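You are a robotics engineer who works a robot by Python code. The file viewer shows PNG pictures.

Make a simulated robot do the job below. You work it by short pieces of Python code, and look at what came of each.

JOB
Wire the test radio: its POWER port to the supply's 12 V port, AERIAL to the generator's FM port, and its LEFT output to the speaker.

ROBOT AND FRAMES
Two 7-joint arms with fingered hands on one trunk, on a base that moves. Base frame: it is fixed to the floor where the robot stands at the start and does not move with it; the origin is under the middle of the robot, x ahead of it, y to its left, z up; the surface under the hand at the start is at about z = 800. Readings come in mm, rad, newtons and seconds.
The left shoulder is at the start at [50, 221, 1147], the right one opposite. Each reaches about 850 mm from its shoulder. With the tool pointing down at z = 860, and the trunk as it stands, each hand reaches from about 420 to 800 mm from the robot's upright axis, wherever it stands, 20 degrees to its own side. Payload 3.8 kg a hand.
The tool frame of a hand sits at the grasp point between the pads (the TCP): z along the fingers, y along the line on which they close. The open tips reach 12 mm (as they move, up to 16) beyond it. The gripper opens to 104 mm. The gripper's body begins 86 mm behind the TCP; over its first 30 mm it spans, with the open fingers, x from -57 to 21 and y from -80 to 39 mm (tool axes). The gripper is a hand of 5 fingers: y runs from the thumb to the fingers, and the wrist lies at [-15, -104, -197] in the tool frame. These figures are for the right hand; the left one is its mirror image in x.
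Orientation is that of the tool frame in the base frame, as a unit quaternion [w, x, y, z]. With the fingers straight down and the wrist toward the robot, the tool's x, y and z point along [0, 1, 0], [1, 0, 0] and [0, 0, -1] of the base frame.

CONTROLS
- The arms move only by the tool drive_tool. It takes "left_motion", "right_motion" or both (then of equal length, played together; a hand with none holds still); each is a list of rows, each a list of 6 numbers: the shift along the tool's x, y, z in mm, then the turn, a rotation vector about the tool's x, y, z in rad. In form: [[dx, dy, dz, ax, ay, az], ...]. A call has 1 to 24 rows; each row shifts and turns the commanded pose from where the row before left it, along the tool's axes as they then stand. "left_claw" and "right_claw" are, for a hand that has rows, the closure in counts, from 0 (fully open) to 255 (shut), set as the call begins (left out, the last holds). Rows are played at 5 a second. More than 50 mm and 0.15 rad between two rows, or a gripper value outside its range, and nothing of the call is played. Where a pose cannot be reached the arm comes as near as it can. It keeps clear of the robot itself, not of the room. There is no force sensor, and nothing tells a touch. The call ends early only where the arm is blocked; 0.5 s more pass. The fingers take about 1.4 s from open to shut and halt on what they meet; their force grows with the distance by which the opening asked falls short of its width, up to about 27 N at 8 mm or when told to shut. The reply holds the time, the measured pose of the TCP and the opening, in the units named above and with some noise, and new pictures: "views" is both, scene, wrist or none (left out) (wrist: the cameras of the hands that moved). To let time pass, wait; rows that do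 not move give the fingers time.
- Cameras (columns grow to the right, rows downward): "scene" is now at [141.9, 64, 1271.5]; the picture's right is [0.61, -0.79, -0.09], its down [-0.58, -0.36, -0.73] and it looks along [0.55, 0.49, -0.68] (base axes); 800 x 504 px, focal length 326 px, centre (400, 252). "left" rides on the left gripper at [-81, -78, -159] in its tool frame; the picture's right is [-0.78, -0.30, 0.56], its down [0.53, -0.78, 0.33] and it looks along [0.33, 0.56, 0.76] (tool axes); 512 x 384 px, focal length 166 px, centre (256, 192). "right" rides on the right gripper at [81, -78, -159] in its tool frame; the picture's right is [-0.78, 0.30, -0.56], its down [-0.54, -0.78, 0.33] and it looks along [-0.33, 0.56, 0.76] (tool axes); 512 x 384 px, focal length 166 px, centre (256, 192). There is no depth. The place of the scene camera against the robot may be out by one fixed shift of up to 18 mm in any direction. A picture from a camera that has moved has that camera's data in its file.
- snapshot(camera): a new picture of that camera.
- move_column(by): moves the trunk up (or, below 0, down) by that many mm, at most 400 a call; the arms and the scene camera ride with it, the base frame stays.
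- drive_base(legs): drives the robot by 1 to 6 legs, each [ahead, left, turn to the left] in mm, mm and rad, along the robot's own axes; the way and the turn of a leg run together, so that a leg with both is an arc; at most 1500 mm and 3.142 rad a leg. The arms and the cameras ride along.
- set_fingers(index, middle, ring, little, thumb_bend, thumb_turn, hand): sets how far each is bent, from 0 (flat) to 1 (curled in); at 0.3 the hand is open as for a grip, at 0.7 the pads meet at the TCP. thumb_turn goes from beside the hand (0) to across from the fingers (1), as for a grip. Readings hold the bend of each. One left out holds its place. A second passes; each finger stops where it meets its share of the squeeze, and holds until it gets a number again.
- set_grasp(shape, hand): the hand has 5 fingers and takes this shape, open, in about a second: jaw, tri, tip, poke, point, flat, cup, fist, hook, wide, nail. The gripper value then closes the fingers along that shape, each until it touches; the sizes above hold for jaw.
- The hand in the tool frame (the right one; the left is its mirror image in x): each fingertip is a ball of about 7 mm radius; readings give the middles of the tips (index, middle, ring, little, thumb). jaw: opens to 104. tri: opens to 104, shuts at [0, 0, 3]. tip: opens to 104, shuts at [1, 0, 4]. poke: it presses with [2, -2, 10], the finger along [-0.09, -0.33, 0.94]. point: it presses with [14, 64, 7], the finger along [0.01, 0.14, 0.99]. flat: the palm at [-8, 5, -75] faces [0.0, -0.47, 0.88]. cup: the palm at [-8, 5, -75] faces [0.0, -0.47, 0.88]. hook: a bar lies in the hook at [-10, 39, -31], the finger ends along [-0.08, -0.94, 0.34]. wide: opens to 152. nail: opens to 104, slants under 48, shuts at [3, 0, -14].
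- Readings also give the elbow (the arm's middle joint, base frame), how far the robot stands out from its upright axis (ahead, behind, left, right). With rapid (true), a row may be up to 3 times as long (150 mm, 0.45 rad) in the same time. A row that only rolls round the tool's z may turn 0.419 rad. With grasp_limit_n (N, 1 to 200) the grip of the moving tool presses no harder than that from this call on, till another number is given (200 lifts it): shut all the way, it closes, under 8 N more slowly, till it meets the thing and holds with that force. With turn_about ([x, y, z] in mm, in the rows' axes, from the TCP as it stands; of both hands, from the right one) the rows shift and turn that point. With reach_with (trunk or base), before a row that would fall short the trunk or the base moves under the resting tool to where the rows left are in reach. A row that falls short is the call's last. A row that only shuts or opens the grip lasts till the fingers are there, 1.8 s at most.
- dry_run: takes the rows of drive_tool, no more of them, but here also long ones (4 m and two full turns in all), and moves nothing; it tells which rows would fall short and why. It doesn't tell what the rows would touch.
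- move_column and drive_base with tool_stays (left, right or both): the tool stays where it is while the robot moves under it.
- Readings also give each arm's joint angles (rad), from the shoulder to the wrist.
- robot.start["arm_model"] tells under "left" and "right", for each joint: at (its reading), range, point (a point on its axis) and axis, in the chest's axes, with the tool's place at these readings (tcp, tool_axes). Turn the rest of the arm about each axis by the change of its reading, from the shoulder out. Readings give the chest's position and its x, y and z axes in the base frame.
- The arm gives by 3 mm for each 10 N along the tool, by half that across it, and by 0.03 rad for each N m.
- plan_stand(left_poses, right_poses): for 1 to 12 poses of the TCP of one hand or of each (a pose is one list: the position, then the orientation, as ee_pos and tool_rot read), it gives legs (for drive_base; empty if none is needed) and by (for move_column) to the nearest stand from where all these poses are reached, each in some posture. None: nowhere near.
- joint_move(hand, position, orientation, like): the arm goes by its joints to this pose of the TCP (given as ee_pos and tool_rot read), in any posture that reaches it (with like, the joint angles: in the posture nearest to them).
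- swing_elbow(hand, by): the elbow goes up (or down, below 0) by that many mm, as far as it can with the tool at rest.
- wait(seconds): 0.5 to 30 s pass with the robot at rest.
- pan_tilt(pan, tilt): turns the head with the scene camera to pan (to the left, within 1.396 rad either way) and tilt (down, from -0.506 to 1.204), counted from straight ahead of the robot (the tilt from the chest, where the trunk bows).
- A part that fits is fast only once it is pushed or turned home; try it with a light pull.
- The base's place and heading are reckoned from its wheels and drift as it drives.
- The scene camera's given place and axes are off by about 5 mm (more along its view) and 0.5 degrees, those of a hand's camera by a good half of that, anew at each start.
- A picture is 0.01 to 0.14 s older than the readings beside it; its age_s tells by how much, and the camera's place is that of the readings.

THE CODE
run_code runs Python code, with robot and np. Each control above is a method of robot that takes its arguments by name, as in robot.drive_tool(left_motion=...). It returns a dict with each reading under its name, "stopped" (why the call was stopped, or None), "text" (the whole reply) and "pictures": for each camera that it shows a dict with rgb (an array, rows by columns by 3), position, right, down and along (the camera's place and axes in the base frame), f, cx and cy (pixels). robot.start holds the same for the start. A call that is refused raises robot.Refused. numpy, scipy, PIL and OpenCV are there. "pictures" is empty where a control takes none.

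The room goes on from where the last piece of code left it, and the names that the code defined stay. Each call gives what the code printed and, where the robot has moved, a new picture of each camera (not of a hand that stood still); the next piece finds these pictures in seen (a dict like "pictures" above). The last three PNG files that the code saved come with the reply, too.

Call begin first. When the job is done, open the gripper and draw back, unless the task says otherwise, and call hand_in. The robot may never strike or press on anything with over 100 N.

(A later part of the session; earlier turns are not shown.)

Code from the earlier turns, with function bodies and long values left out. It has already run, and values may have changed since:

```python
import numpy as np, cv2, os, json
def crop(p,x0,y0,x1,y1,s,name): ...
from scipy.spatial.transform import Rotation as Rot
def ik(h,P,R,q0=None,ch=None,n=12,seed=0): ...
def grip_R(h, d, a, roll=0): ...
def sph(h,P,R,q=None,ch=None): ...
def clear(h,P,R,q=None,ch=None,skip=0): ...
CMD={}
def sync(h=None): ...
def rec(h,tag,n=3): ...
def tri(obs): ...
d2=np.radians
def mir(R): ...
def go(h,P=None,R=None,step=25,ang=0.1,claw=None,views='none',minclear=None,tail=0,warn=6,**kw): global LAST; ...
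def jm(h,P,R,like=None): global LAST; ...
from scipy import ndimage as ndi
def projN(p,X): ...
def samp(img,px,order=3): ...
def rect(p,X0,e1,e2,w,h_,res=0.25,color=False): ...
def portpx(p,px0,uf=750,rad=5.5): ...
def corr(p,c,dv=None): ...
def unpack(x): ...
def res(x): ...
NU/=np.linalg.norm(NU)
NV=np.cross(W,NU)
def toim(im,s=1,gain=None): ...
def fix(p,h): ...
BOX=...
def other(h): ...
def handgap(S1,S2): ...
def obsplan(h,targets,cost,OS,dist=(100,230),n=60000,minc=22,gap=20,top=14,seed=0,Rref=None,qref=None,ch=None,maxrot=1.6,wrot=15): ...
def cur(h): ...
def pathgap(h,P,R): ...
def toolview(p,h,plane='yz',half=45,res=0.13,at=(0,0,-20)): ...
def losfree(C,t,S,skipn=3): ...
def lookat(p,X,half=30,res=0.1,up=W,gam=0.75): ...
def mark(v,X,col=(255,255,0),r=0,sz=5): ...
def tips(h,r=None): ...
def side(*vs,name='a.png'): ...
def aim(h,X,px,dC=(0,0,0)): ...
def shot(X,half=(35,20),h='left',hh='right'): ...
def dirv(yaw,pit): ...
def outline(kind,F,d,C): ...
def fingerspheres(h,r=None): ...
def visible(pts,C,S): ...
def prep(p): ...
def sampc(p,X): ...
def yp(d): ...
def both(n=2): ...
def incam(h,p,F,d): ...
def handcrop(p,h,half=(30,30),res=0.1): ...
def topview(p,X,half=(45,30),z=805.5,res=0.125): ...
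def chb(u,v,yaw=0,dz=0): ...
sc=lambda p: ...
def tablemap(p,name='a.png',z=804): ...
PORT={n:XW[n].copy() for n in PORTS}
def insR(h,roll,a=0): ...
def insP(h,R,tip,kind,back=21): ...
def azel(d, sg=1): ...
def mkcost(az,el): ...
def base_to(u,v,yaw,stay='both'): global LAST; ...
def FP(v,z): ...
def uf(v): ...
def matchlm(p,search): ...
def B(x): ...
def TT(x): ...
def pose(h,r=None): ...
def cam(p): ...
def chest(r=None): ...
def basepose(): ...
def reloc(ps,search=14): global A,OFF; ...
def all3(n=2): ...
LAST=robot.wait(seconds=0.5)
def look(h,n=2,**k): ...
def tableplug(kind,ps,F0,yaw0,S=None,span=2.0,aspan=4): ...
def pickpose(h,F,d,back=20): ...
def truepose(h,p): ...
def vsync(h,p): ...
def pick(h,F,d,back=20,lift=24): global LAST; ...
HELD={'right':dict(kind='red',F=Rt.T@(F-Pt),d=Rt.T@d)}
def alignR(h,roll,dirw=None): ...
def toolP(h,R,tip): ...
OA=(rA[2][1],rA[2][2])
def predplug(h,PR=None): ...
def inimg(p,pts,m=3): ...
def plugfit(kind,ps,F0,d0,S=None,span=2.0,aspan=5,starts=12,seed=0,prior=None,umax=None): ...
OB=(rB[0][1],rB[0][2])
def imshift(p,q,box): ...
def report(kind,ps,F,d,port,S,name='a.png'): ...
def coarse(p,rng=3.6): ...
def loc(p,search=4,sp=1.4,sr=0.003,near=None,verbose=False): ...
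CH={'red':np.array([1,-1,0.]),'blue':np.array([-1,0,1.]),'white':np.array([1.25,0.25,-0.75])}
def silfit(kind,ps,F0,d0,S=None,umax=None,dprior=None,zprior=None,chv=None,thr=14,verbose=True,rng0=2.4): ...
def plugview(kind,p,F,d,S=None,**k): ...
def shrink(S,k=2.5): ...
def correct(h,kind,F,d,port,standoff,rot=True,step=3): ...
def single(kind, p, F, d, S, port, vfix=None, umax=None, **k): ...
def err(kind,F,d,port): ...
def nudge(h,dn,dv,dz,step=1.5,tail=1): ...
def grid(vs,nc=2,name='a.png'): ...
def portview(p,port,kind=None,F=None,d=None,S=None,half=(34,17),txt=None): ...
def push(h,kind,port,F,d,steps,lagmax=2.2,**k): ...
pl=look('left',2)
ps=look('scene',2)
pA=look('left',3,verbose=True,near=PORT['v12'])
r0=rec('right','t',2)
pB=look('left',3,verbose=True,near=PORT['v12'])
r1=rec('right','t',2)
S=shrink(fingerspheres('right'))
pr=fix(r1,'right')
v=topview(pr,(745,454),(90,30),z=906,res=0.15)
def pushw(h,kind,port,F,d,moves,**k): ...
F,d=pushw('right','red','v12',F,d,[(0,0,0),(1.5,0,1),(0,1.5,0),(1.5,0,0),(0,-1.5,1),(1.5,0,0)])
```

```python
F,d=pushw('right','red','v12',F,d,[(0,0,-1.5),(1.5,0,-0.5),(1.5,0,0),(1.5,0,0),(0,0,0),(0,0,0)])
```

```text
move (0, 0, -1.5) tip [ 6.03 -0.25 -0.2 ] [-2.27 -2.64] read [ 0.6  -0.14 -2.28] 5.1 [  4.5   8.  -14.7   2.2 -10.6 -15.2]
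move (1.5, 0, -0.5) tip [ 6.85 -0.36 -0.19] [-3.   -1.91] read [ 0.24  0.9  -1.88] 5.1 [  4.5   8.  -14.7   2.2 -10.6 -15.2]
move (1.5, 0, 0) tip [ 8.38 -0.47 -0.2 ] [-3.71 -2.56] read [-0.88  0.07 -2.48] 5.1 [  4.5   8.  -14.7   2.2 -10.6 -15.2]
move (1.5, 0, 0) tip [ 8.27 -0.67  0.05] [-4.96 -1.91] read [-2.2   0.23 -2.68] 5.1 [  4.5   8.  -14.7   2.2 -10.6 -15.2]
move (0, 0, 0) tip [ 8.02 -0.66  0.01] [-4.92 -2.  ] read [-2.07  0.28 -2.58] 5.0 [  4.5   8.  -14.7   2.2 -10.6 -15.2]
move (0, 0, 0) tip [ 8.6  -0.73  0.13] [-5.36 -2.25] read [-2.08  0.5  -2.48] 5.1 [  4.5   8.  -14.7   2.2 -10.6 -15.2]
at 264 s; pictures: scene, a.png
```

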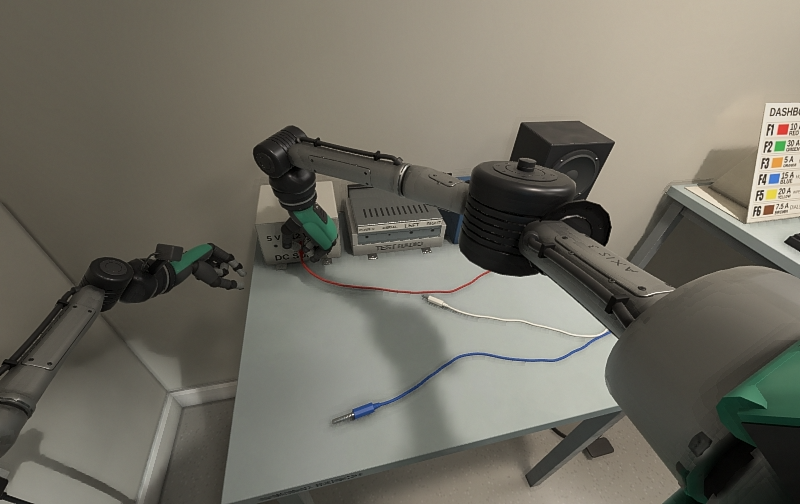

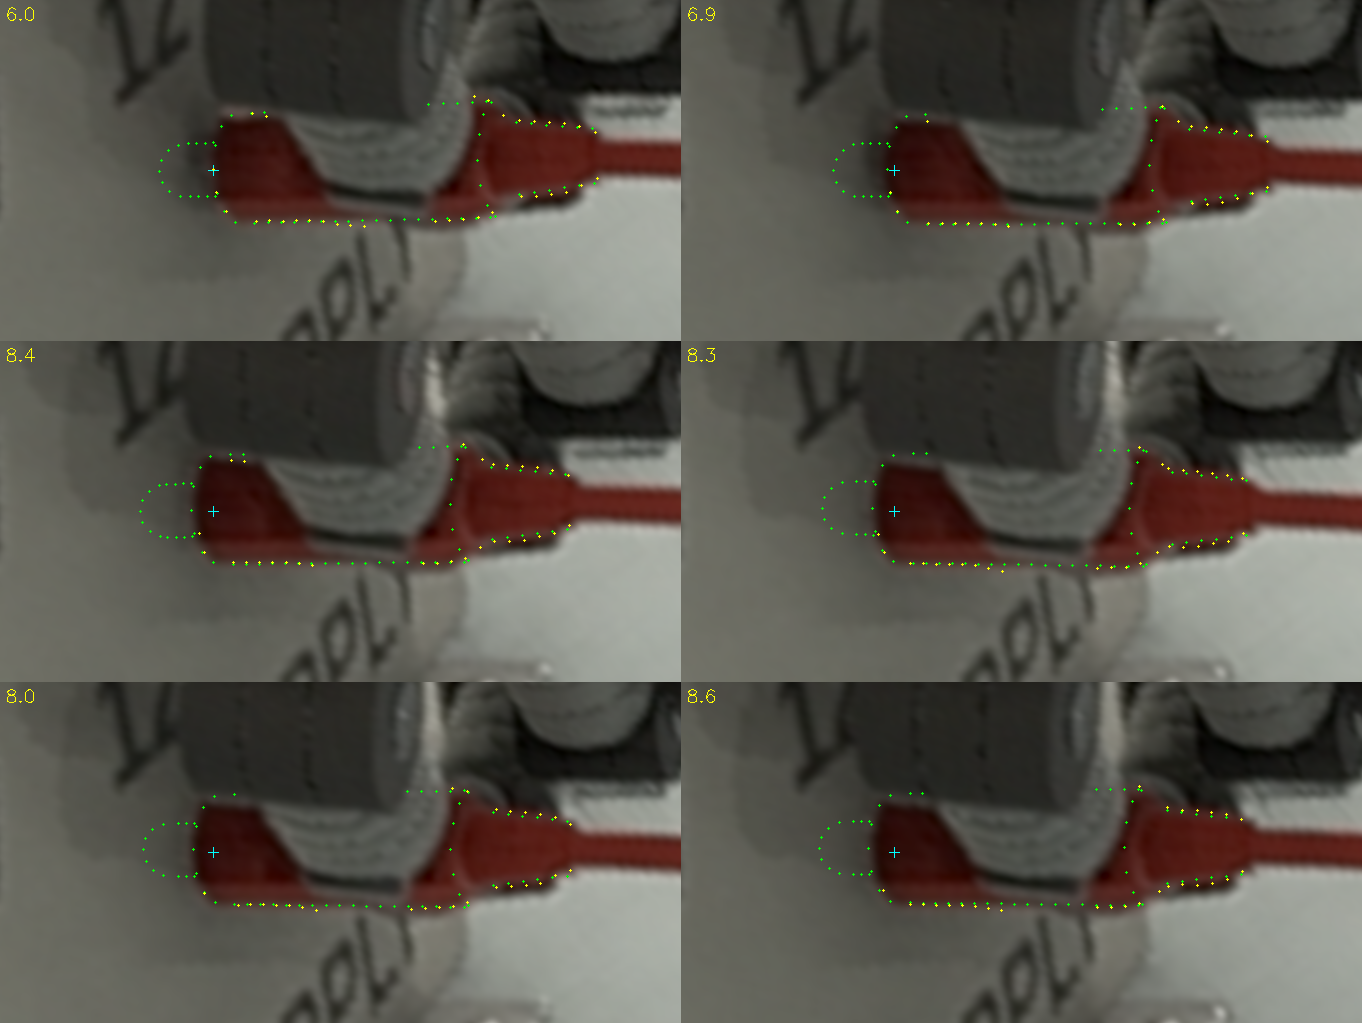

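```python
def axial(kind,p,port,d=None):
    # depth from the rear shoulder and the relief's end, the plug taken as lying on the port's axis
    X=PORT[port]; C=p['position']; v=X-C; v/=np.linalg.norm(v); n=np.cross(NU,v); n/=np.linalg.norm(n)
    ss=np.arange(-60,-30,0.1); ts=np.arange(-8,8.01,0.1); G_=X+ss[:,None,None]*NU+ts[None,:,None]*n
    al=sampc(p,G_)@CH[kind]; bg=np.median(al[:,:10]); pk=np.percentile(al[:,60:100].max(1),50)
    wd=np.clip((al-bg)/(al.max(1,keepdims=True)-bg+1e-6),0,1).sum(1)*0.1
    g=ndi.gaussian_filter1d(wd,6,order=1); return ss,wd,g
vs=[]; prof=[]
for m in [(1.5,0,0),(0,0,0),(-2,0,0),(-2,0,0),(-2,0,0),(-1.5,0,0)]:
    D,ee=nudge('right',*m,step=2); p=look('left',2,near=PORT['v12']); vs.append(portview(p,'v12',txt=str(m))); print(m,ee,LAST['right_opening'],np.array(LAST['right_fingertips'])[[0,4]].ravel())
for v in vs:
    for x in (200,575): cv2.line(v['rgb'],(x,250),(x,200),(0,255,0),1)
grid(vs)
```

```text
(1.5, 0, 0) [-3.12  0.31 -0.08] 5.1 [  4.5   8.  -14.7   2.2 -10.6 -15.2]
(0, 0, 0) [-3.12  0.31 -0.08] 5.1 [  4.5   8.  -14.7   2.2 -10.6 -15.2]
(-2, 0, 0) [-1.12  0.29 -0.18] 5.5 [  4.5   8.  -14.7   2.2 -10.6 -15.2]
(-2, 0, 0) [ 0.39  0.16 -0.18] 5.1 [  4.5   8.  -14.7   2.2 -10.6 -15.2]
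(-2, 0, 0) [ 1.74  0.88 -1.28] 5.1 [  4.5   8.  -14.7   2.6 -10.7 -14.9]
(-1.5, 0, 0) [ 3.01  0.85 -1.18] 5.1 [  4.5   8.  -14.7   2.6 -10.7 -14.9]
at 268 s; pictures: scene, a.png
```

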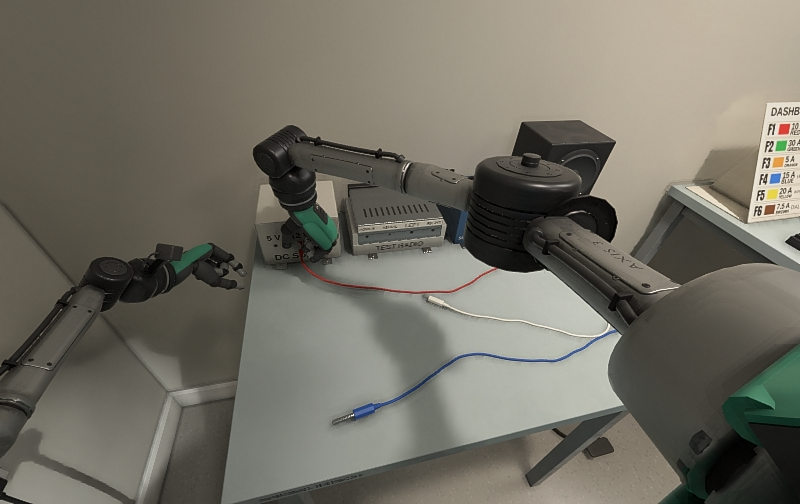

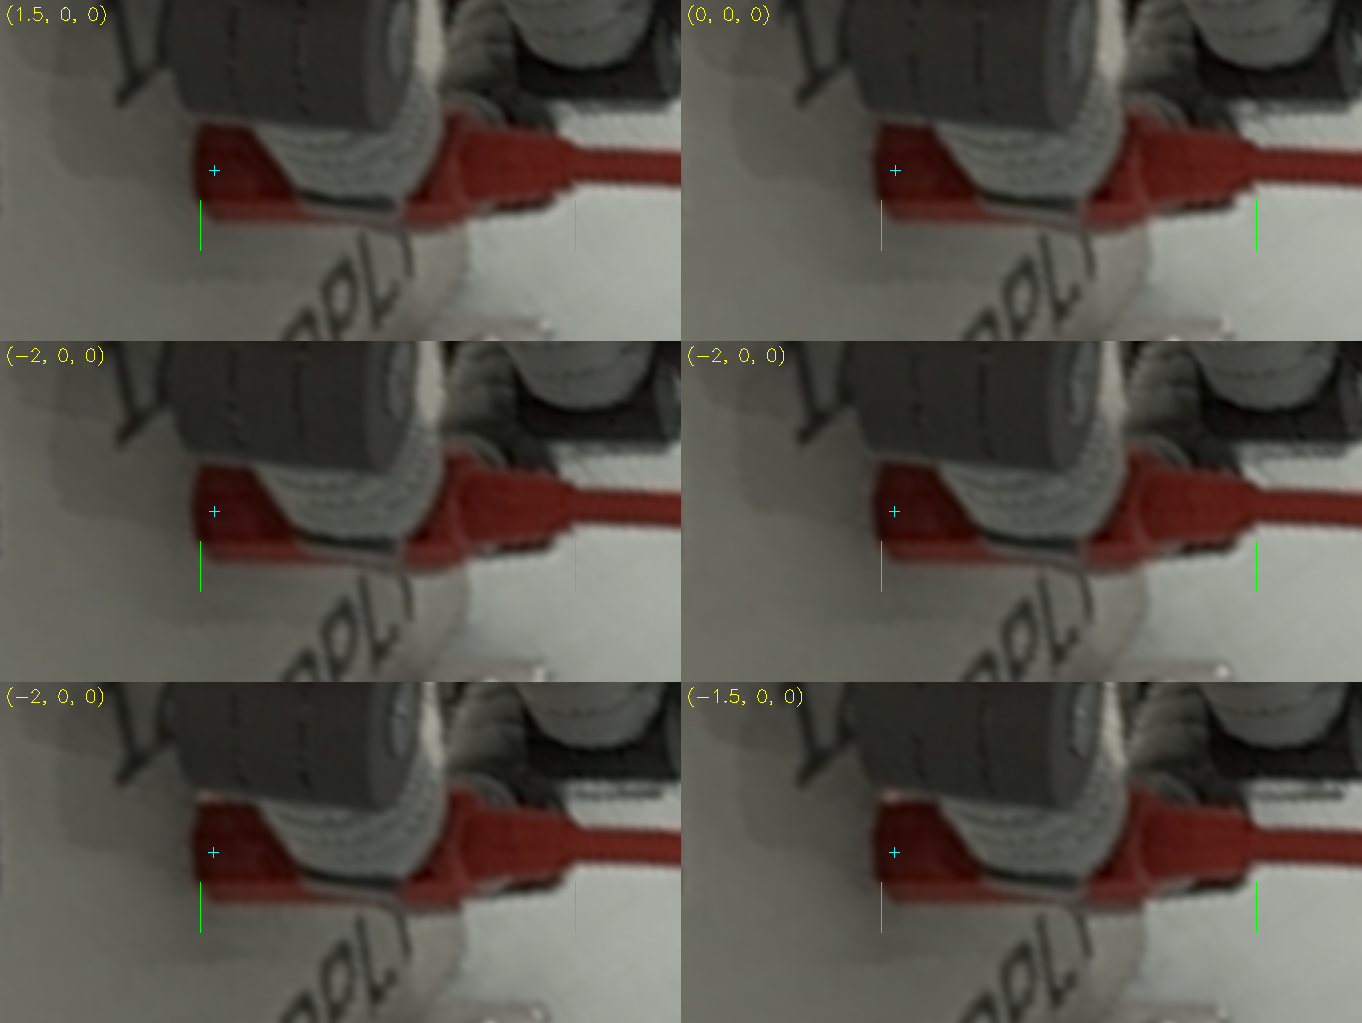

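```python
vs=[]
for m in [(-2,0,0),(6,0,0),(-4,0,0)]:
    D,ee=nudge('right',*m,step=2,tail=2); p=look('left',2,near=PORT['v12']); vs.append(portview(p,'v12',txt=str(m))); print(m,ee,LAST['right_opening'],np.array(LAST['right_fingertips'])[[0,4]].ravel())
go('right',claw=200,tail=3); print(LAST['right_opening']); p=look('left',2,near=PORT['v12']); vs.append(portview(p,'v12',txt='open'))
for v in vs:
    for x in (200,575): cv2.line(v['rgb'],(x,250),(x,200),(0,255,0),1)
grid(vs)
```

```text
(-2, 0, 0) [ 3.15  0.15 -0.28] 5.1 [  4.5   8.  -14.7   3.8 -10.9 -15.6]
(6, 0, 0) [-1.62 -0.24 -0.98] 4.8 [  4.5   8.  -14.7   3.7 -11.5 -14.8]
(-4, 0, 0) [ 2.07 -0.47 -0.98] 4.8 [  4.5   8.  -14.7   3.7 -11.5 -14.8]
22.9
at 273 s; pictures: scene, right, a.png
```

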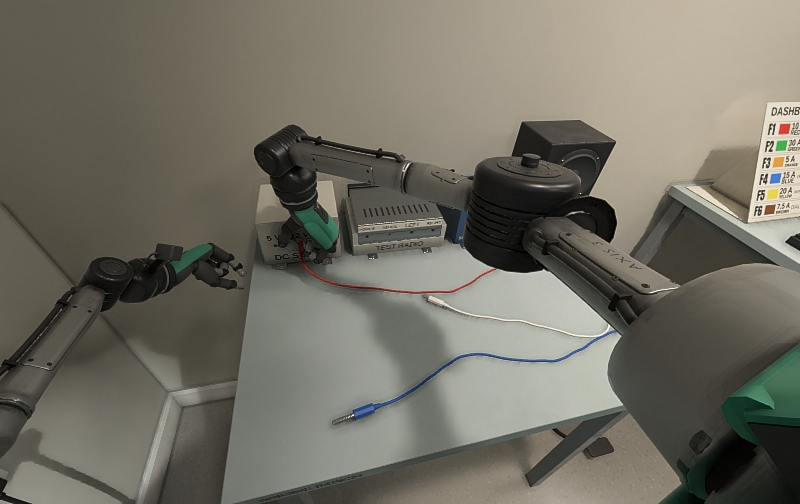

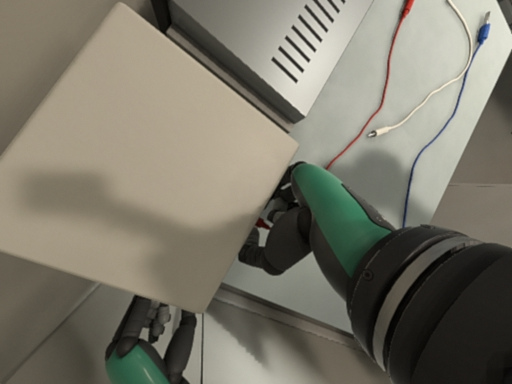

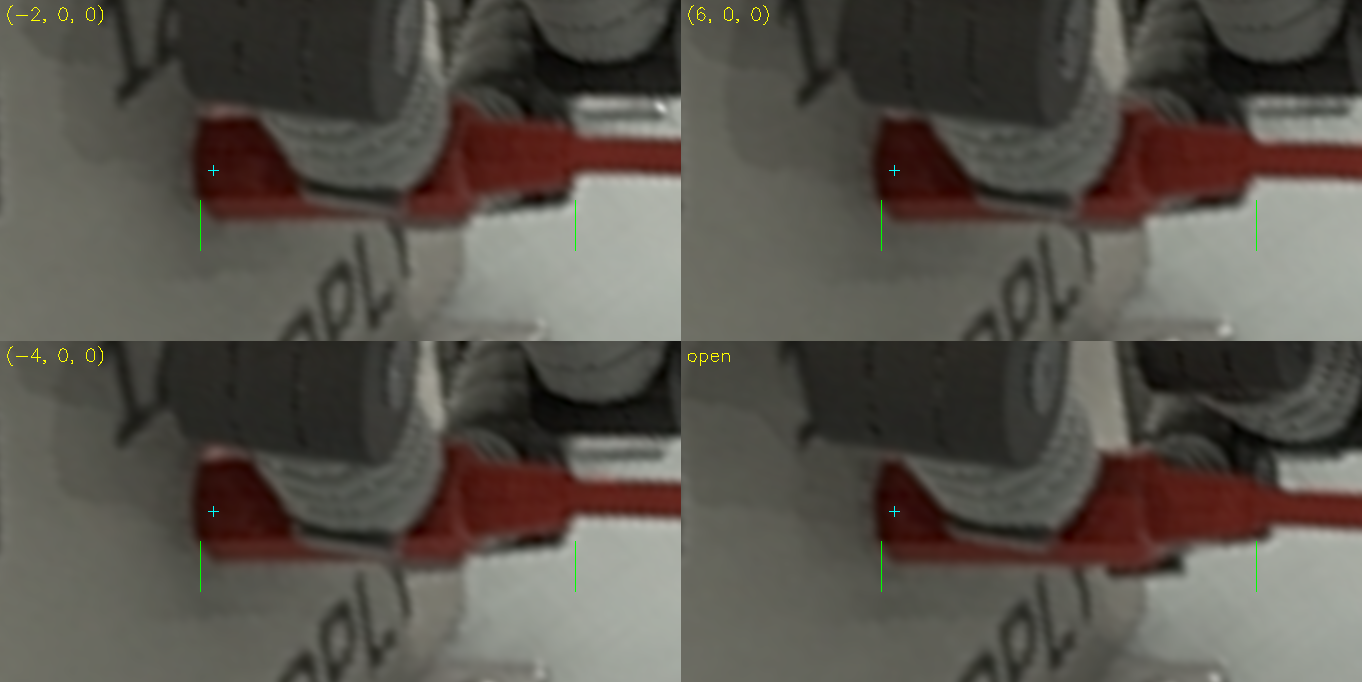

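```python
P,R=CMD['right']
print(go('right',P-35*R[:,2]-4*NU,step=6))
print(go('right',CMD['right'][0]+[-70,-40,50],step=15))
pA=look('left',3,verbose=True,near=PORT['v12'])
go('left',*OB,step=15,minclear=18); pB=look('left',3,verbose=True,near=PORT['v12'])
F,d=silfit('red',[pA,pB],PORT['v12'],NU,None,umax=757); print(err('red',F,d,'v12'),yp(d))
grid([portview(p,'v12','red',F,d,None) for p in (pA,pB)]+[portview(p,'v12') for p in (pA,pB)])
```

```text
(array([ 2.22, -0.57, -1.4 ]), array([0.44, 0.36, 0.29]))
(array([ 3.63, -2.8 , -1.1 ]), array([0.29, 0.31, 0.13]))
loc n=9 d [-0.26 -1.63 -0.23] [ 0.26 -0.04  0.01] res px 0.23
loc n=7 d [-0.57 -0.15 -1.33] [ 0.11 -0.04 -0.03] res px 0.19
sil n [53, 53] med res 0.05 dr [ 0.   -0.16 -0.22 -0.15]
[ 8.39 -0.38  0.26] [-0.49  0.06]
at 278 s; pictures: scene, right, left, a.png
```

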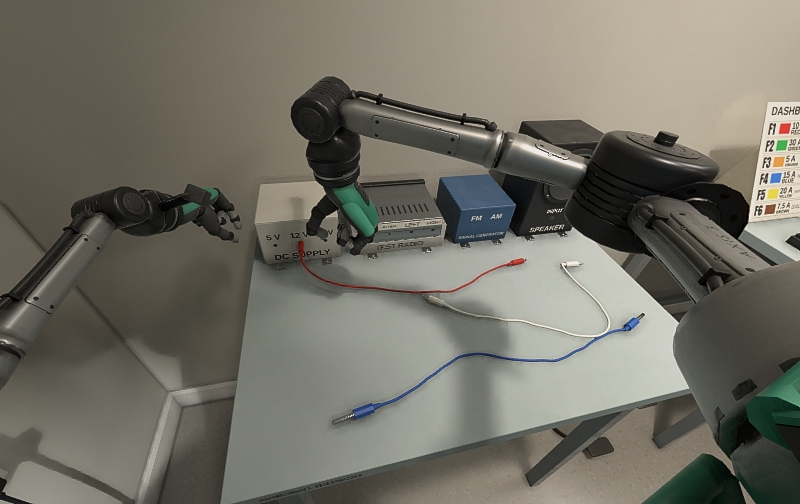

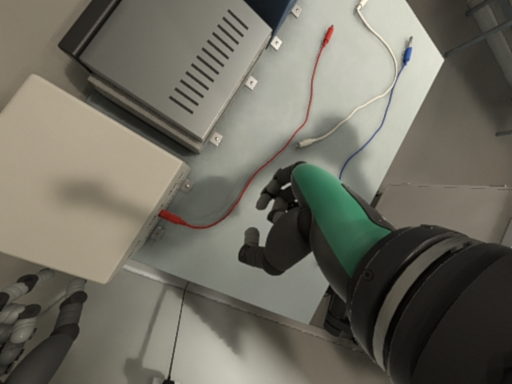

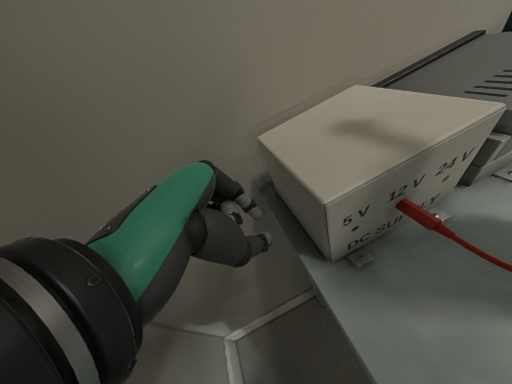

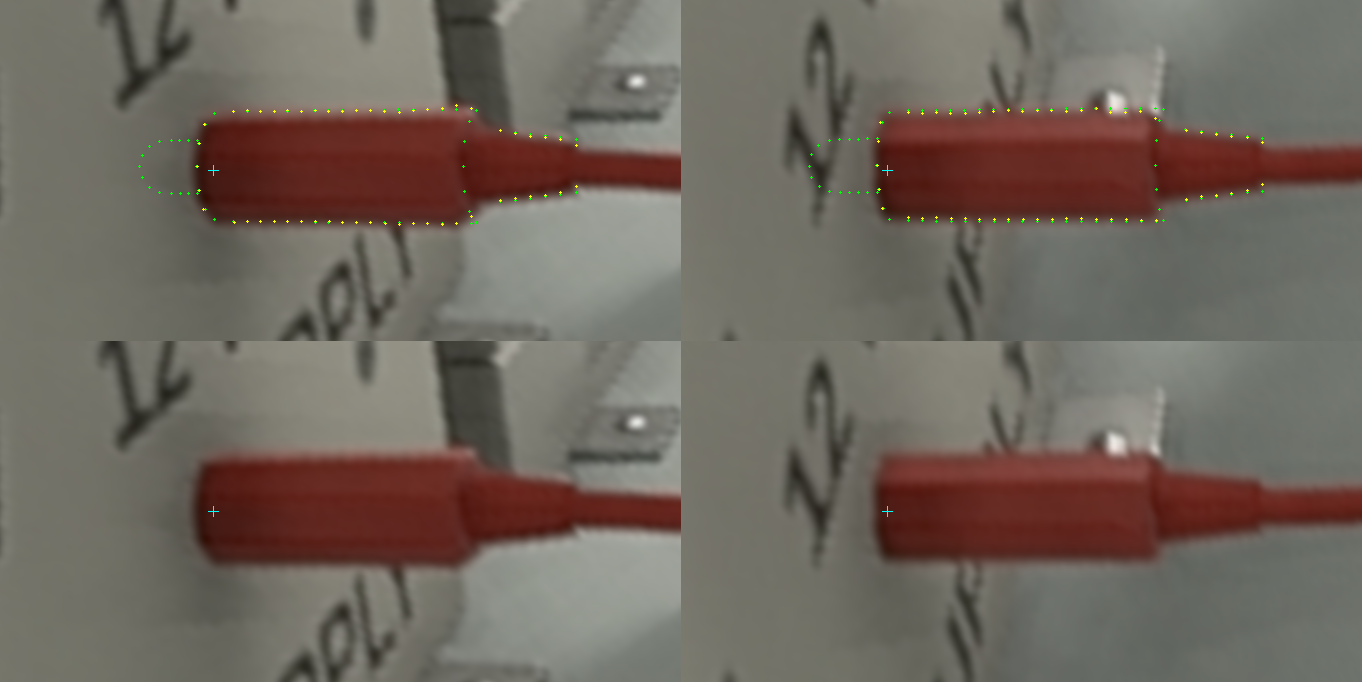

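```python
print(go('right',(600,250,950),grip_R('right',dirv(d2(60),0),d2(30)),minclear=20))
print(go('left',(700,610,960),minclear=20))
print(go('left',(620,560,960),grip_R('left',dirv(d2(-70),0),d2(10)),minclear=20)); print(TT(LAST['left_elbow']),handgap(cur('left'),cur('right')))
ps=look('scene',2,verbose=True); tablemap(ps)
qL=np.array([1.3,0,-1.2,1,0.6,-1.7,1.9])
for bu,bv,yaw in [(120,230,-10),(130,200,0),(130,250,-15),(140,220,-8)]:
    ch=chb(bu,bv,d2(yaw)); R=insR('left',30); P=insP('left',R,PORT['pw']+9*NU,'red')
    o=ik('left',P,R,q0=qL,ch=ch)[0]; Pg,Rg=pickpose('left',np.array([685,40,805.]),dirv(d2(-80),0)); o2=ik('left',Pg,Rg,q0=np.array([1.3,0,-1.4,1,0.5,-1.4,1.4]),ch=ch)[0]
    print(bu,bv,yaw,'ins %.0f %.2f'%o[:2],o[2],'pick %.0f %.2f'%o2[:2],o2[2])
```

```text
(array([ 4.58, -1.6 , -2.1 ]), array([0.11, 0.13, 0.08]))
(array([-0.97,  1.52, -2.  ]), array([-0.14, -0.07,  0.26]))
(array([-1.  ,  1.05, -0.9 ]), array([-0.02, -0.21,  0.25]))
[305.49 757.49 967.2 ] 136.59851971140696
loc n=17 d [ 1.44 -0.06 -1.22] [ 0.02 -0.03 -0.09] res px 0.13
120 230 -10 ins 0 0.38 [ 1.42  0.66 -1.37  1.34  1.26 -1.63  2.39] pick 0 0.42 [ 1.31  0.02 -1.49  1.16  0.52 -1.45  1.57]
130 200 0 ins 0 0.40 [ 1.47  0.46 -1.42  1.19  1.26 -1.61  2.28] pick 0 0.29 [ 1.29 -0.12 -1.51  1.11  0.5  -1.41  1.49]
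130 250 -15 ins 0 0.38 [ 1.4   0.79 -1.37  1.47  1.28 -1.63  2.49] pick 0 0.49 [ 1.31  0.09 -1.5   1.23  0.54 -1.5   1.64]
140 220 -8 ins 0 0.40 [ 1.46  0.69 -1.44  1.41  1.3  -1.6   2.42] pick 0 0.43 [ 1.3   0.03 -1.51  1.25  0.52 -1.49  1.6 ]
at 284 s; pictures: scene, right, left, a.png
```

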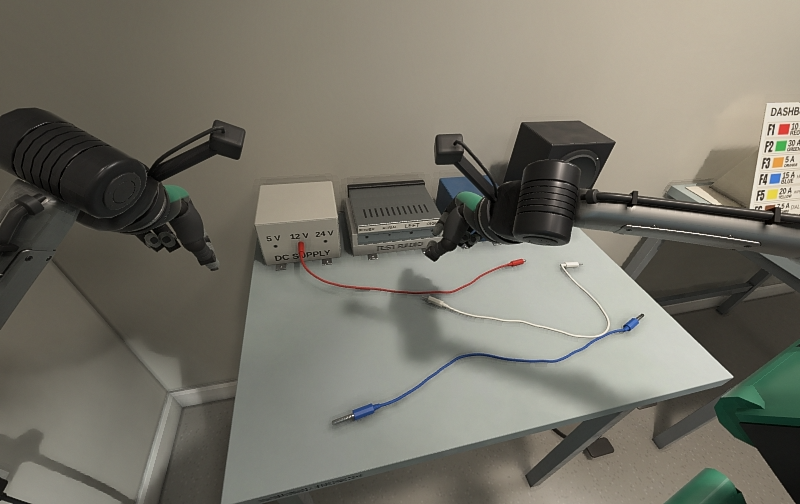

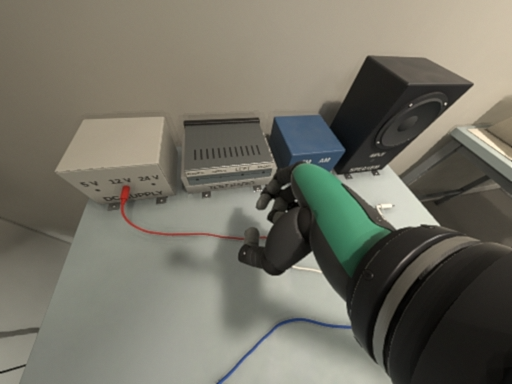

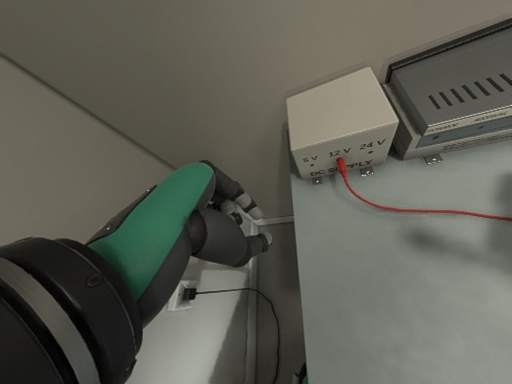

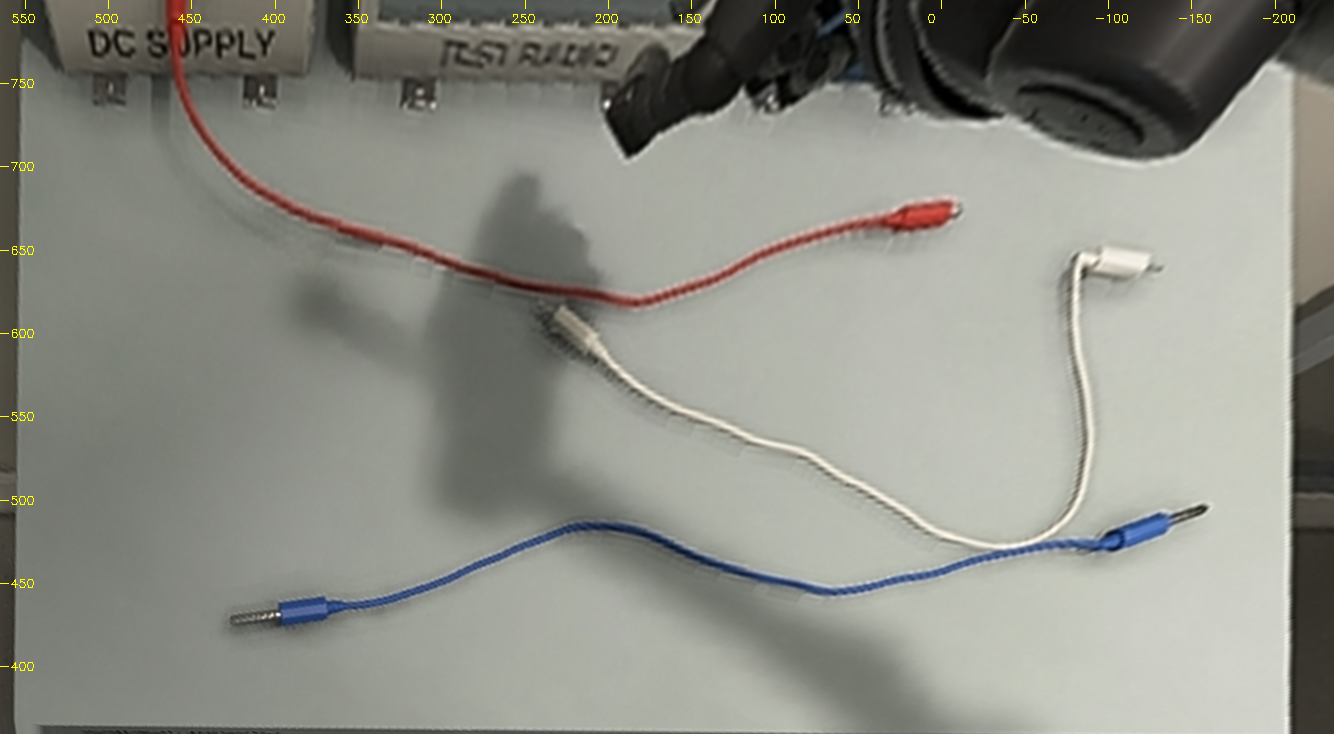

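```python
def addplug(n): X=PORT[n]; BOX['plug_'+n]=((X[0]-60,X[1]-7,X[2]-12),(X[0],X[1]+7,X[2]+7))
addplug('v12')
ch=chb(130,220,d2(-8)); R=insR('left',30); P=insP('left',R,PORT['pw'],'red'); o=ik('left',P,R,q0=qL,ch=ch)[0]; print(clear('left',P,R,o[2],ch))
OS=[sph('left',P+9*NU,R,o[2],ch),sph('left',P-40*NU,R,o[2],ch)]
def show(rr,port,h=None): print([(np.round(azel((PORT[port]-r_[4])/np.linalg.norm(PORT[port]-r_[4]))),round(np.linalg.norm(PORT[port]-r_[4])),pathgap(h,r_[1],r_[2]) if h else '') for r_ in rr])
def tg(port,sg): return [PORT[port],PORT[port]-50*NU,PORT[port]+[0,-47*sg,20],PORT[port]+[0,30*sg,-30]]
for az,el in ((-52,12),(-52,50)):
    rr=obsplan('right',tg('pw',1),mkcost(az,el),OS,ch=ch,Rref=grip_R('right',(0.7,0.7,0),d2(55)),qref=np.array([0.7,0.5,-0.5,1.6,0.8,-1.2,1.6]),maxrot=2.4,wrot=4,n=200000,dist=(90,240),minc=18); show(rr,'pw')
```

```text
(8.3, 'sup', 5)
cost 67 P [780. 239. 989.] z [ 0.83  0.54 -0.14] cam [625. 151. 900.] px [ 83. 198.] rot 2.23 [ 0.96  0.29 -0.96  1.22 -0.11  0.55  0.23]
cost 84 P [576. 310. 933.] z [0.19 0.75 0.63] cam [631. 128. 876.] px [121.  76.] rot 2.16 [ 0.39  0.18 -0.63  1.62  1.81 -0.97  1.91]
cost 92 P [748. 214. 963.] z [ 0.84  0.54 -0.03] cam [592. 150. 859.] px [104. 217.] rot 2.08 [ 0.75  0.28 -0.83  1.26  0.    0.69  0.1 ]
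cost 102 P [605. 303. 937.] z [0.12 0.88 0.47] cam [693. 133. 884.] px [ 95. 116.] rot 2.28 [ 0.71  0.19 -0.71  1.36  1.94 -1.27  2.2 ]
[(array([-53.,  13.]), 222, ''), (array([-58.,   6.]), 233, ''), (array([-47.,   2.]), 239, ''), (array([-72.,   9.]), 204, '')]
cost 92 P [577. 277. 902.] z [-0.49  0.8  -0.35] cam [ 738.  215. 1000.] px [46. 81.] rot 1.66 [ 1.43  0.13 -1.36  1.12  1.88 -1.66  2.11]
cost 94 P [590. 284. 895.] z [-0.64  0.75 -0.19] cam [ 744.  225. 1006.] px [171.  46.] rot 1.59 [ 1.29  0.11 -1.2   1.03  1.78 -1.59  1.56]
cost 94 P [615. 187. 876.] z [-0.67  0.43 -0.61] cam [ 725.  210. 1039.] px [111.  65.] rot 1.38 [ 1.48  0.23 -1.41  1.15  1.59 -1.62  1.32]
cost 95 P [605. 215. 871.] z [-0.75  0.48 -0.45] cam [ 741.  225. 1015.] px [128.  45.] rot 1.52 [ 1.44  0.11 -1.38  0.94  1.69 -1.69  1.25]
[(array([-82.,  53.]), 185, ''), (array([-84.,  57.]), 184, ''), (array([-76.,  58.]), 222, ''), (array([-82.,  58.]), 192, '')]
at 284 s; pictures: none, as the robot has not moved
```

```python
def base_to(u,v,yaw,stay='both'):
    global LAST
    b=basepose(); dd=np.array([u,v])-b[:2]; c,s=np.cos(b[2]),np.sin(b[2])
    legs=[]
    if np.linalg.norm(dd)>3: legs.append([float(c*dd[0]+s*dd[1]),float(-s*dd[0]+c*dd[1]),0.])
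    if abs(d2(yaw)-b[2])>0.01: legs.append([0.,0.,float(d2(yaw)-b[2])])
    k=dict(legs=legs)
    if stay: k['tool_stays']=stay
    LAST=robot.drive_base(**k); print(LAST['stopped'],[(a,LAST[a]) for a in LAST if 'short' in a or 'reach' in a or 'bump' in a])
    LAST=robot.wait(seconds=1); sync(); b=basepose()
    print('base',b[:2],np.degrees(b[2]),'L',CMD['left'][0],TT(LAST['left_elbow']),'R',CMD['right'][0],TT(LAST['right_elbow']))
print(go('right',(600,100,960),minclear=20)); print(go('left',(600,450,960),minclear=20))
base_to(125,225,-8)
robot.pan_tilt(pan=0.1,tilt=0.65)
print(go('right',(560,-130,980),minclear=20)); print(TT(LAST['right_elbow']))
reloc(all3()); print(basepose())
```

```text
WARN err [ 6.62 -2.85 -2.3 ] [0.01 0.   0.  ]
(array([ 6.62, -2.85, -2.3 ]), array([0.36, 0.09, 0.1 ]))
(array([ 2.11, -0.97, -1.1 ]), array([0.07, 0.02, 0.13]))
None [('cut short', 'leg 1')]
base [117.29 302.74] 12.486265596674484 L [600.7  451.45 958.9 ] [ 311.2   700.03 1004.6 ] R [607.85  99.55 956.6 ] [ 247.59 -195.6  1153.2 ]
(array([ 0.03,  2.34, -0.9 ]), array([0., 0., 0.]))
[  88.53 -168.65 1186.7 ]
reloc [17, 12, 25] [-2.14  0.07] -0.16368967571636547 med res 0.45561486710654714
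[114.98 304.48   0.22]
at 296 s; pictures: scene, right, left
```

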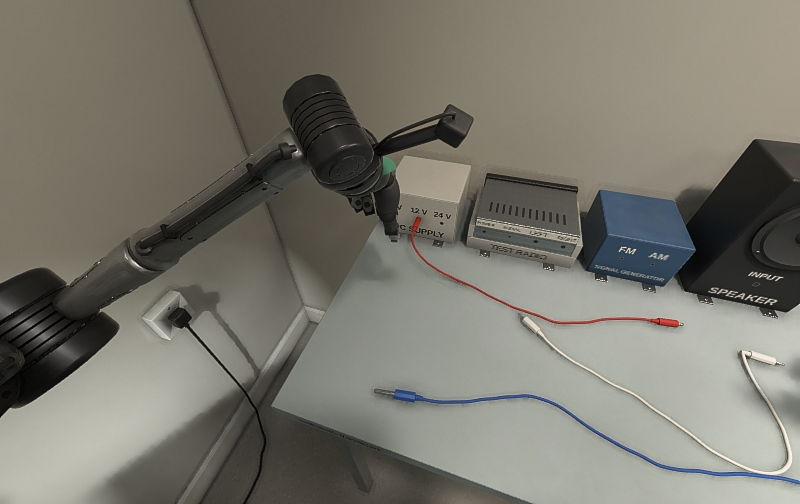

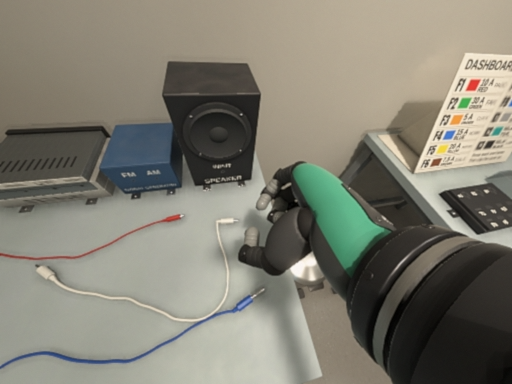

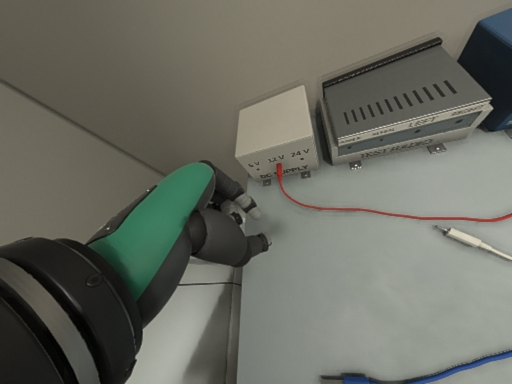

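```python
print(LAST['left_joint angles'],LAST['right_joint angles'])
print(go('right',(600,-80,960),minclear=20))
LAST=robot.drive_base(legs=[[0,0,-0.2]],tool_stays='both'); print(LAST['text'])
```

```text
[1.086, 0.527, -0.911, 2.047, 0.579, -1.721, 1.248] [1.504, 2.335, -1.487, 2.192, 1.651, -0.628, 0.768]
(array([-1.89, -0.75,  1.  ]), array([-0.,  0., -0.]))
clock: 300.4
left_ee_pos: [351.8, 665.3, 958.3]
left_tool_rot: [0.082, 0.375, 0.923, -0.033]
left_opening: 13.3
left_shape: tip
left_bend: [0.63, 0.93, 0.95, 0.96, 0.65, 1.0]
left_fingertips: [[-0.2, 14.8, 3.6], [9.1, -3.7, -47.0], [24.9, -6.8, -56.3], [35.4, -7.7, -61.4], [0.6, -16.1, 2.3]]
left_joint angles: [0.949, 0.784, -0.75, 2.225, 0.621, -1.763, 1.333]
left_elbow: [-4.1, 793.9, 1010.2]
right_ee_pos: [580.7, 186.3, 959.8]
right_tool_rot: [-0.178, 0.71, 0.654, 0.189]
right_opening: 22.9
right_shape: nail
right_bend: [0.71, 0.93, 0.95, 0.96, 0.5, 1.0]
right_fingertips: [[1.7, 19.3, -14.3], [-8.7, -4.2, -47.1], [-25.5, -6.7, -56.7], [-36.4, -7.1, -62.4], [1.9, -19.3, -15.6]]
right_joint angles: [1.424, 1.787, -1.386, 2.119, 1.255, -0.698, 1.218]
right_elbow: [220.1, -128.7, 1161.8]
trunk travel left (down, up): [-225.0, 232.0]
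robot x, y, heading: [-26.4, 322.2, 0.454]
stands out: [531.0, 342.0, 487.0, 575.0]
chest position: [-13.4, 327.8, 1151.2]
chest axes: [[0.8894, 0.4348, -0.1413], [-0.4392, 0.8984, 0.0], [0.127, 0.062, 0.99]]
head pan, tilt: [0.099, 0.649]
at 300 s; pictures: scene, right
```

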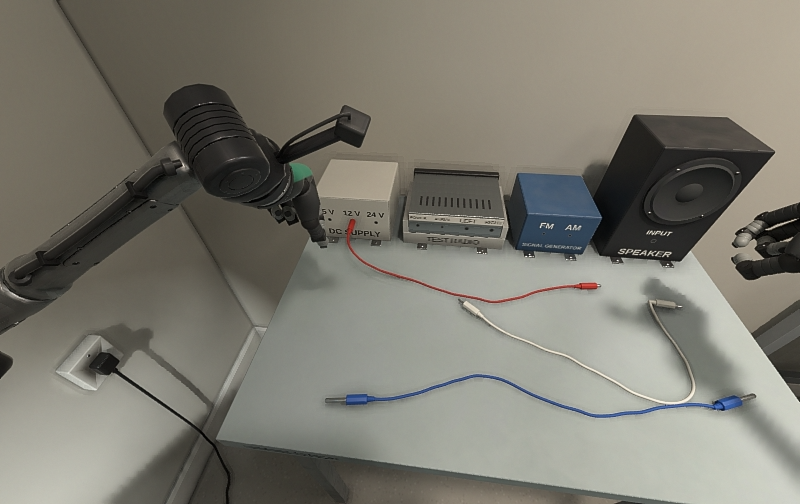

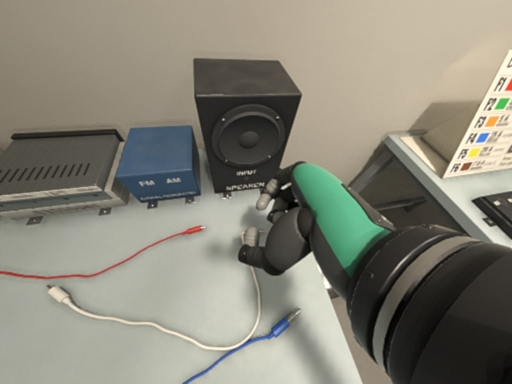

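```python
sync(); print(go('left',(640,330,940),grip_R('left',dirv(d2(-81),0),0),minclear=20)); print(go('right',(620,-200,980),minclear=20))
b=basepose(); print(b)
LAST=robot.drive_base(legs=[[0,float(225-b[1]),0],[0,0,float(d2(-8)-b[2])]],tool_stays='both'); print([l for l in LAST['text'].split('\n') if not any(k in l for k in ('_bend','fingertips','_rot','chest'))])
LAST=robot.wait(seconds=1); sync()
reloc(all3()); print(basepose())
LAST=robot.set_grasp(shape='nail',hand='left'); go('left',claw=200); print(LAST['left_opening'],LAST['left_fingertips'])
```

```text
(array([2.2 , 0.35, 0.7 ]), array([ 0.02,  0.16, -0.3 ]))
(array([-0.27, -1.29,  0.1 ]), array([0.08, 0.02, 0.1 ]))
[109.62 302.69   0.02]
['clock: 307.6', 'left_ee_pos: [444.4, 572.4, 939.2]', 'left_opening: 13.3', 'left_shape: tip', 'left_joint angles: [1.025, 0.801, -0.836, 2.108, 0.613, -1.766, 1.171]', 'left_elbow: [112.1, 719.2, 1023.8]', 'right_ee_pos: [649.8, 81.5, 981.1]', 'right_opening: 22.9', 'right_shape: nail', 'right_joint angles: [1.391, 1.478, -1.234, 1.854, 1.391, -0.803, 0.993]', 'right_elbow: [262.3, -202.1, 1139.0]', 'trunk travel left (down, up): [-224.0, 232.0]', 'robot x, y, heading: [10.6, 255.5, 0.297]', 'stands out: [614.0, 354.0, 491.0, 572.0]', 'head pan, tilt: [0.099, 0.649]']
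reloc [15, 10, 27] [ 0.81 -2.32] -0.3801164965438108 med res 0.203556321926186
[115.58 228.49  -0.15]
22.2 [[-1.8, 18.3, -14.2], [9.1, -3.7, -47.0], [25.1, -7.2, -55.1], [35.4, -7.7, -61.4], [-1.6, -18.8, -14.6]]
at 313 s; pictures: scene, right, left
```

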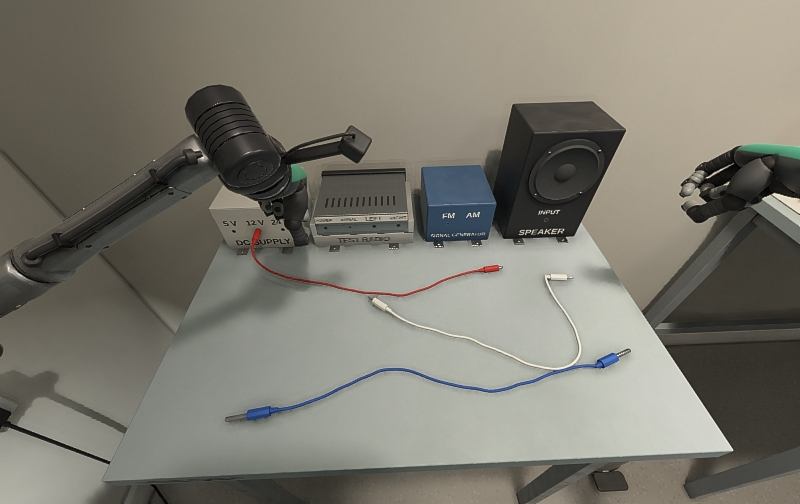

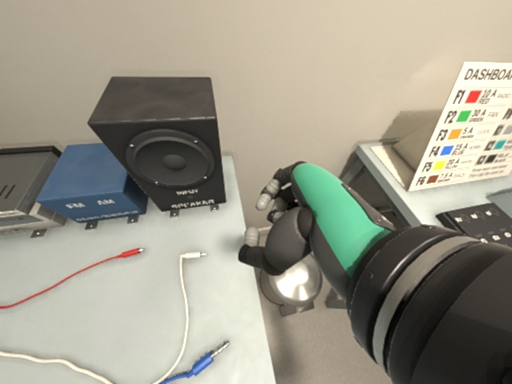

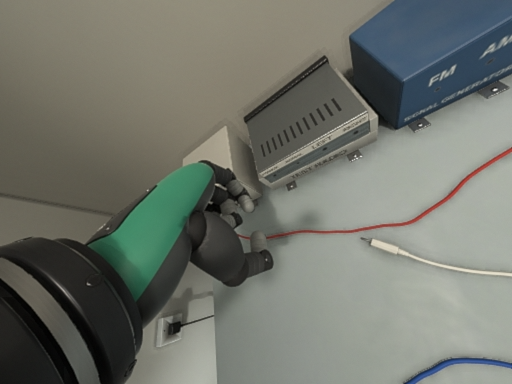

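```python
pTop1=look('left',3,verbose=True)
F=np.array([673,-6,805.8]); d=dirv(d2(-81),0); Pg,Rg=pickpose('left',F,d)
print(go('left',Pg+[-10,12,35],Rg,minclear=12),LAST['left_joint angles'])
pl,pr=look('left',verbose=True),look('right',verbose=True); S=shrink(fingerspheres('left'))
F,d=silfit('red',[pl],F,d,S,zprior=805.8,rng0=4); F,d=silfit('red',[pl,pr],F,d,S,zprior=805.8); print(F,yp(d))
side(plugview('red',pl,F,d,S),plugview('red',pr,F,d,S)); vsync('left',pl)
```

```text
loc n=15 d [-1.56 -1.3  -0.42] [ 0.11  0.06 -0.16] res px 0.10
(array([ 0.11, -0.32,  1.6 ]), array([0.  , 0.  , 0.09])) [1.23, -0.127, -1.286, 1.119, 0.349, -1.562, 1.438]
loc n=6 d [-1.34 -1.15 -1.15] [ 0.12  0.14 -0.12] res px 0.11
loc n=8 d [0.25 0.51 0.12] [-0.09 -0.03 -0.01] res px 0.10
sil n [30] med res 0.06 dr [-0.21  0.16]
sil n [31, 27] med res 0.10 dr [-0.19  0.19 -0.59  0.05]
[670.89  -6.34 805.8 ] [-82.64   0.  ]
vsync left [-2.58 -0.42  0.82] [0.18 0.12 0.11] read-true [2.69 0.1  0.78]
at 316 s; pictures: scene, left, a.png
```

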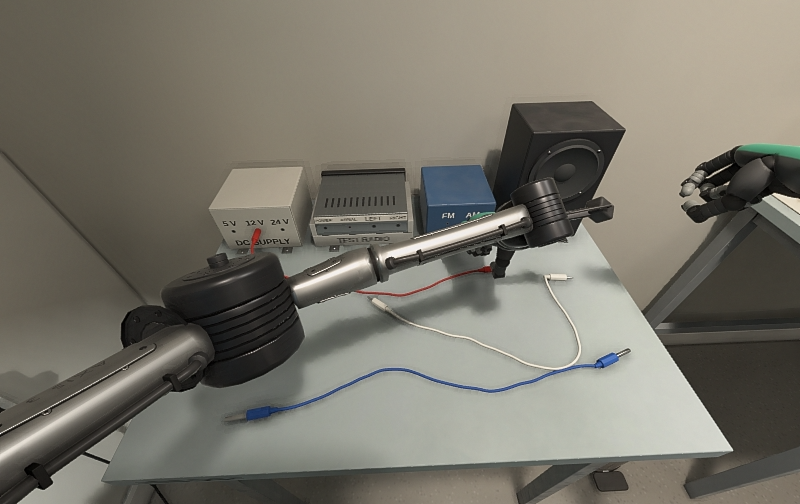

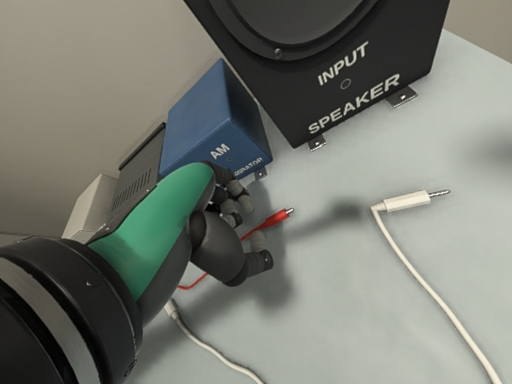

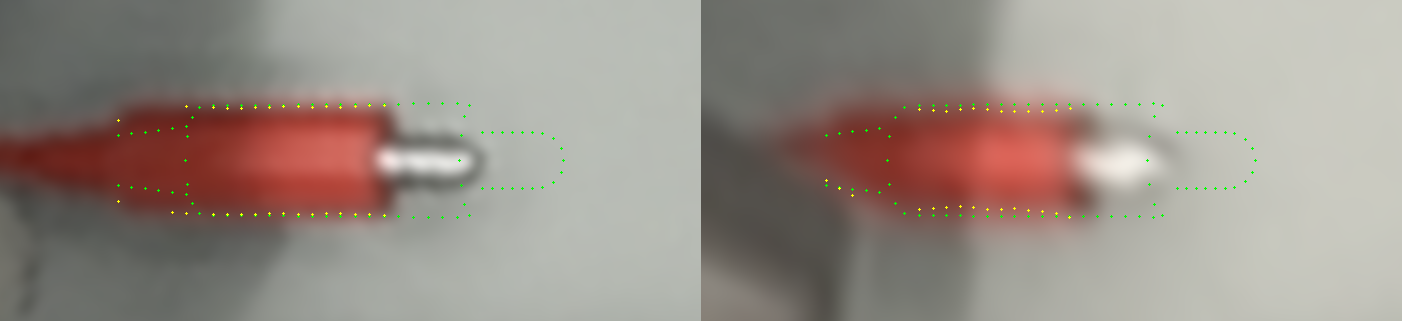

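```python
F,d=silfit('red',[pl],F-8*d,d,S,zprior=805.8); print(F,yp(d)); v0=plugview('red',pl,F,d,S)
def pick(h,F,d,back=20,lift=24,claw=200):
    global LAST
    Pg,Rg=pickpose(h,F,d,back); zs=[]
    zs.append(go(h,Pg+[0,0,18],Rg,step=10,claw=claw)[0][2]); p=look(h); z0=CMD[h][0][2]
    if 'ms' in p:
        Pt,Rt=truepose(h,p); print('vis-cmd',Pt-CMD[h][0]); Pt[2]=z0; CMD[h]=(Pt,CMD[h][1])
    zs.append(go(h,Pg+[0,0,10],Rg,step=5)[0][2]); zs.append(go(h,Pg+[0,0,5],Rg,step=5)[0][2])
    Pg[2]=793.2-np.mean(zs); print('zs',zs)
    print('down',go(h,Pg,Rg,step=3),tips(h)[[0,4]].ravel())
    print('shut',go(h,claw=255,grasp_limit_n=5),LAST[h+'_opening'])
    print('lift',go(h,Pg+[0,0,8],step=8),LAST[h+'_opening'])
    go(h,claw=255,grasp_limit_n=20,tail=3); print(LAST[h+'_opening'])
    go(h,Pg+[0,0,lift],step=8); print(LAST[h+'_opening'],np.array(LAST[h+'_fingertips'])[[0,4]].ravel())
    return Pg,Rg
def heldfit(h,kind,back=20,**k):
    # own camera only: the plug taken as lying in the nails' plane
    p=fix(rec(h,'t',3),h); Pt,Rt=truepose(h,p); sx=1 if h=='right' else -1; S=shrink(fingerspheres(h)); S=(S[0]-pose(h)[0]+Pt,S[1])
    F0=Pt+Rt@np.array([sx*(back+4),-1.5,-11.3]); d0=Rt[:,0]*sx
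    F,d=silfit(kind,[p],F0,d0,S,**k); r_=F-p['position']; r_/=np.linalg.norm(r_); F=F+r_*((F0-F)@Rt[:,2])/(r_@Rt[:,2])
    n=np.cross(d,r_); dd=np.cross(n,Rt[:,2]-0.035*d0); dd/=np.linalg.norm(dd); d=dd*np.sign(dd@d0)
    HELD[h]=dict(kind=kind,F=Rt.T@(F-Pt),d=Rt.T@d); print('held',HELD[h]); return plugview(kind,p,F,d,S)
Pg,Rg=pick('left',F,d)
side(v0,heldfit('left','red'))
```

```text
sil n [50] med res 0.09 dr [-0.21 -0.39]
[669.42   4.46 805.8 ] [-83.05  -0.  ]
vis-cmd [-0.13 -0.61  1.03]
zs [np.float64(1.0), np.float64(0.0), np.float64(2.199999999999932)]
down (array([3.02, 1.09, 0.77]), array([-0.03, -0.16,  0.09])) [689.79  29.07 807.15 652.94  24.72 807.45]
shut (array([3.02, 1.32, 0.57]), array([-0.03, -0.16,  0.09])) 7.9
lift (array([1.81, 1.34, 1.37]), array([-0.03, -0.16,  0.09])) 7.5
5.6
5.6 [ -4.    8.4 -14.1  -3.  -11.7 -15.5]
sil n [30] med res 0.09 dr [-0.02  0.02]
held {'kind': 'red', 'F': array([-22.17,  -0.57, -11.3 ]), 'd': array([-1.  , -0.  ,  0.03])}
at 323 s; pictures: scene, left, a.png
```

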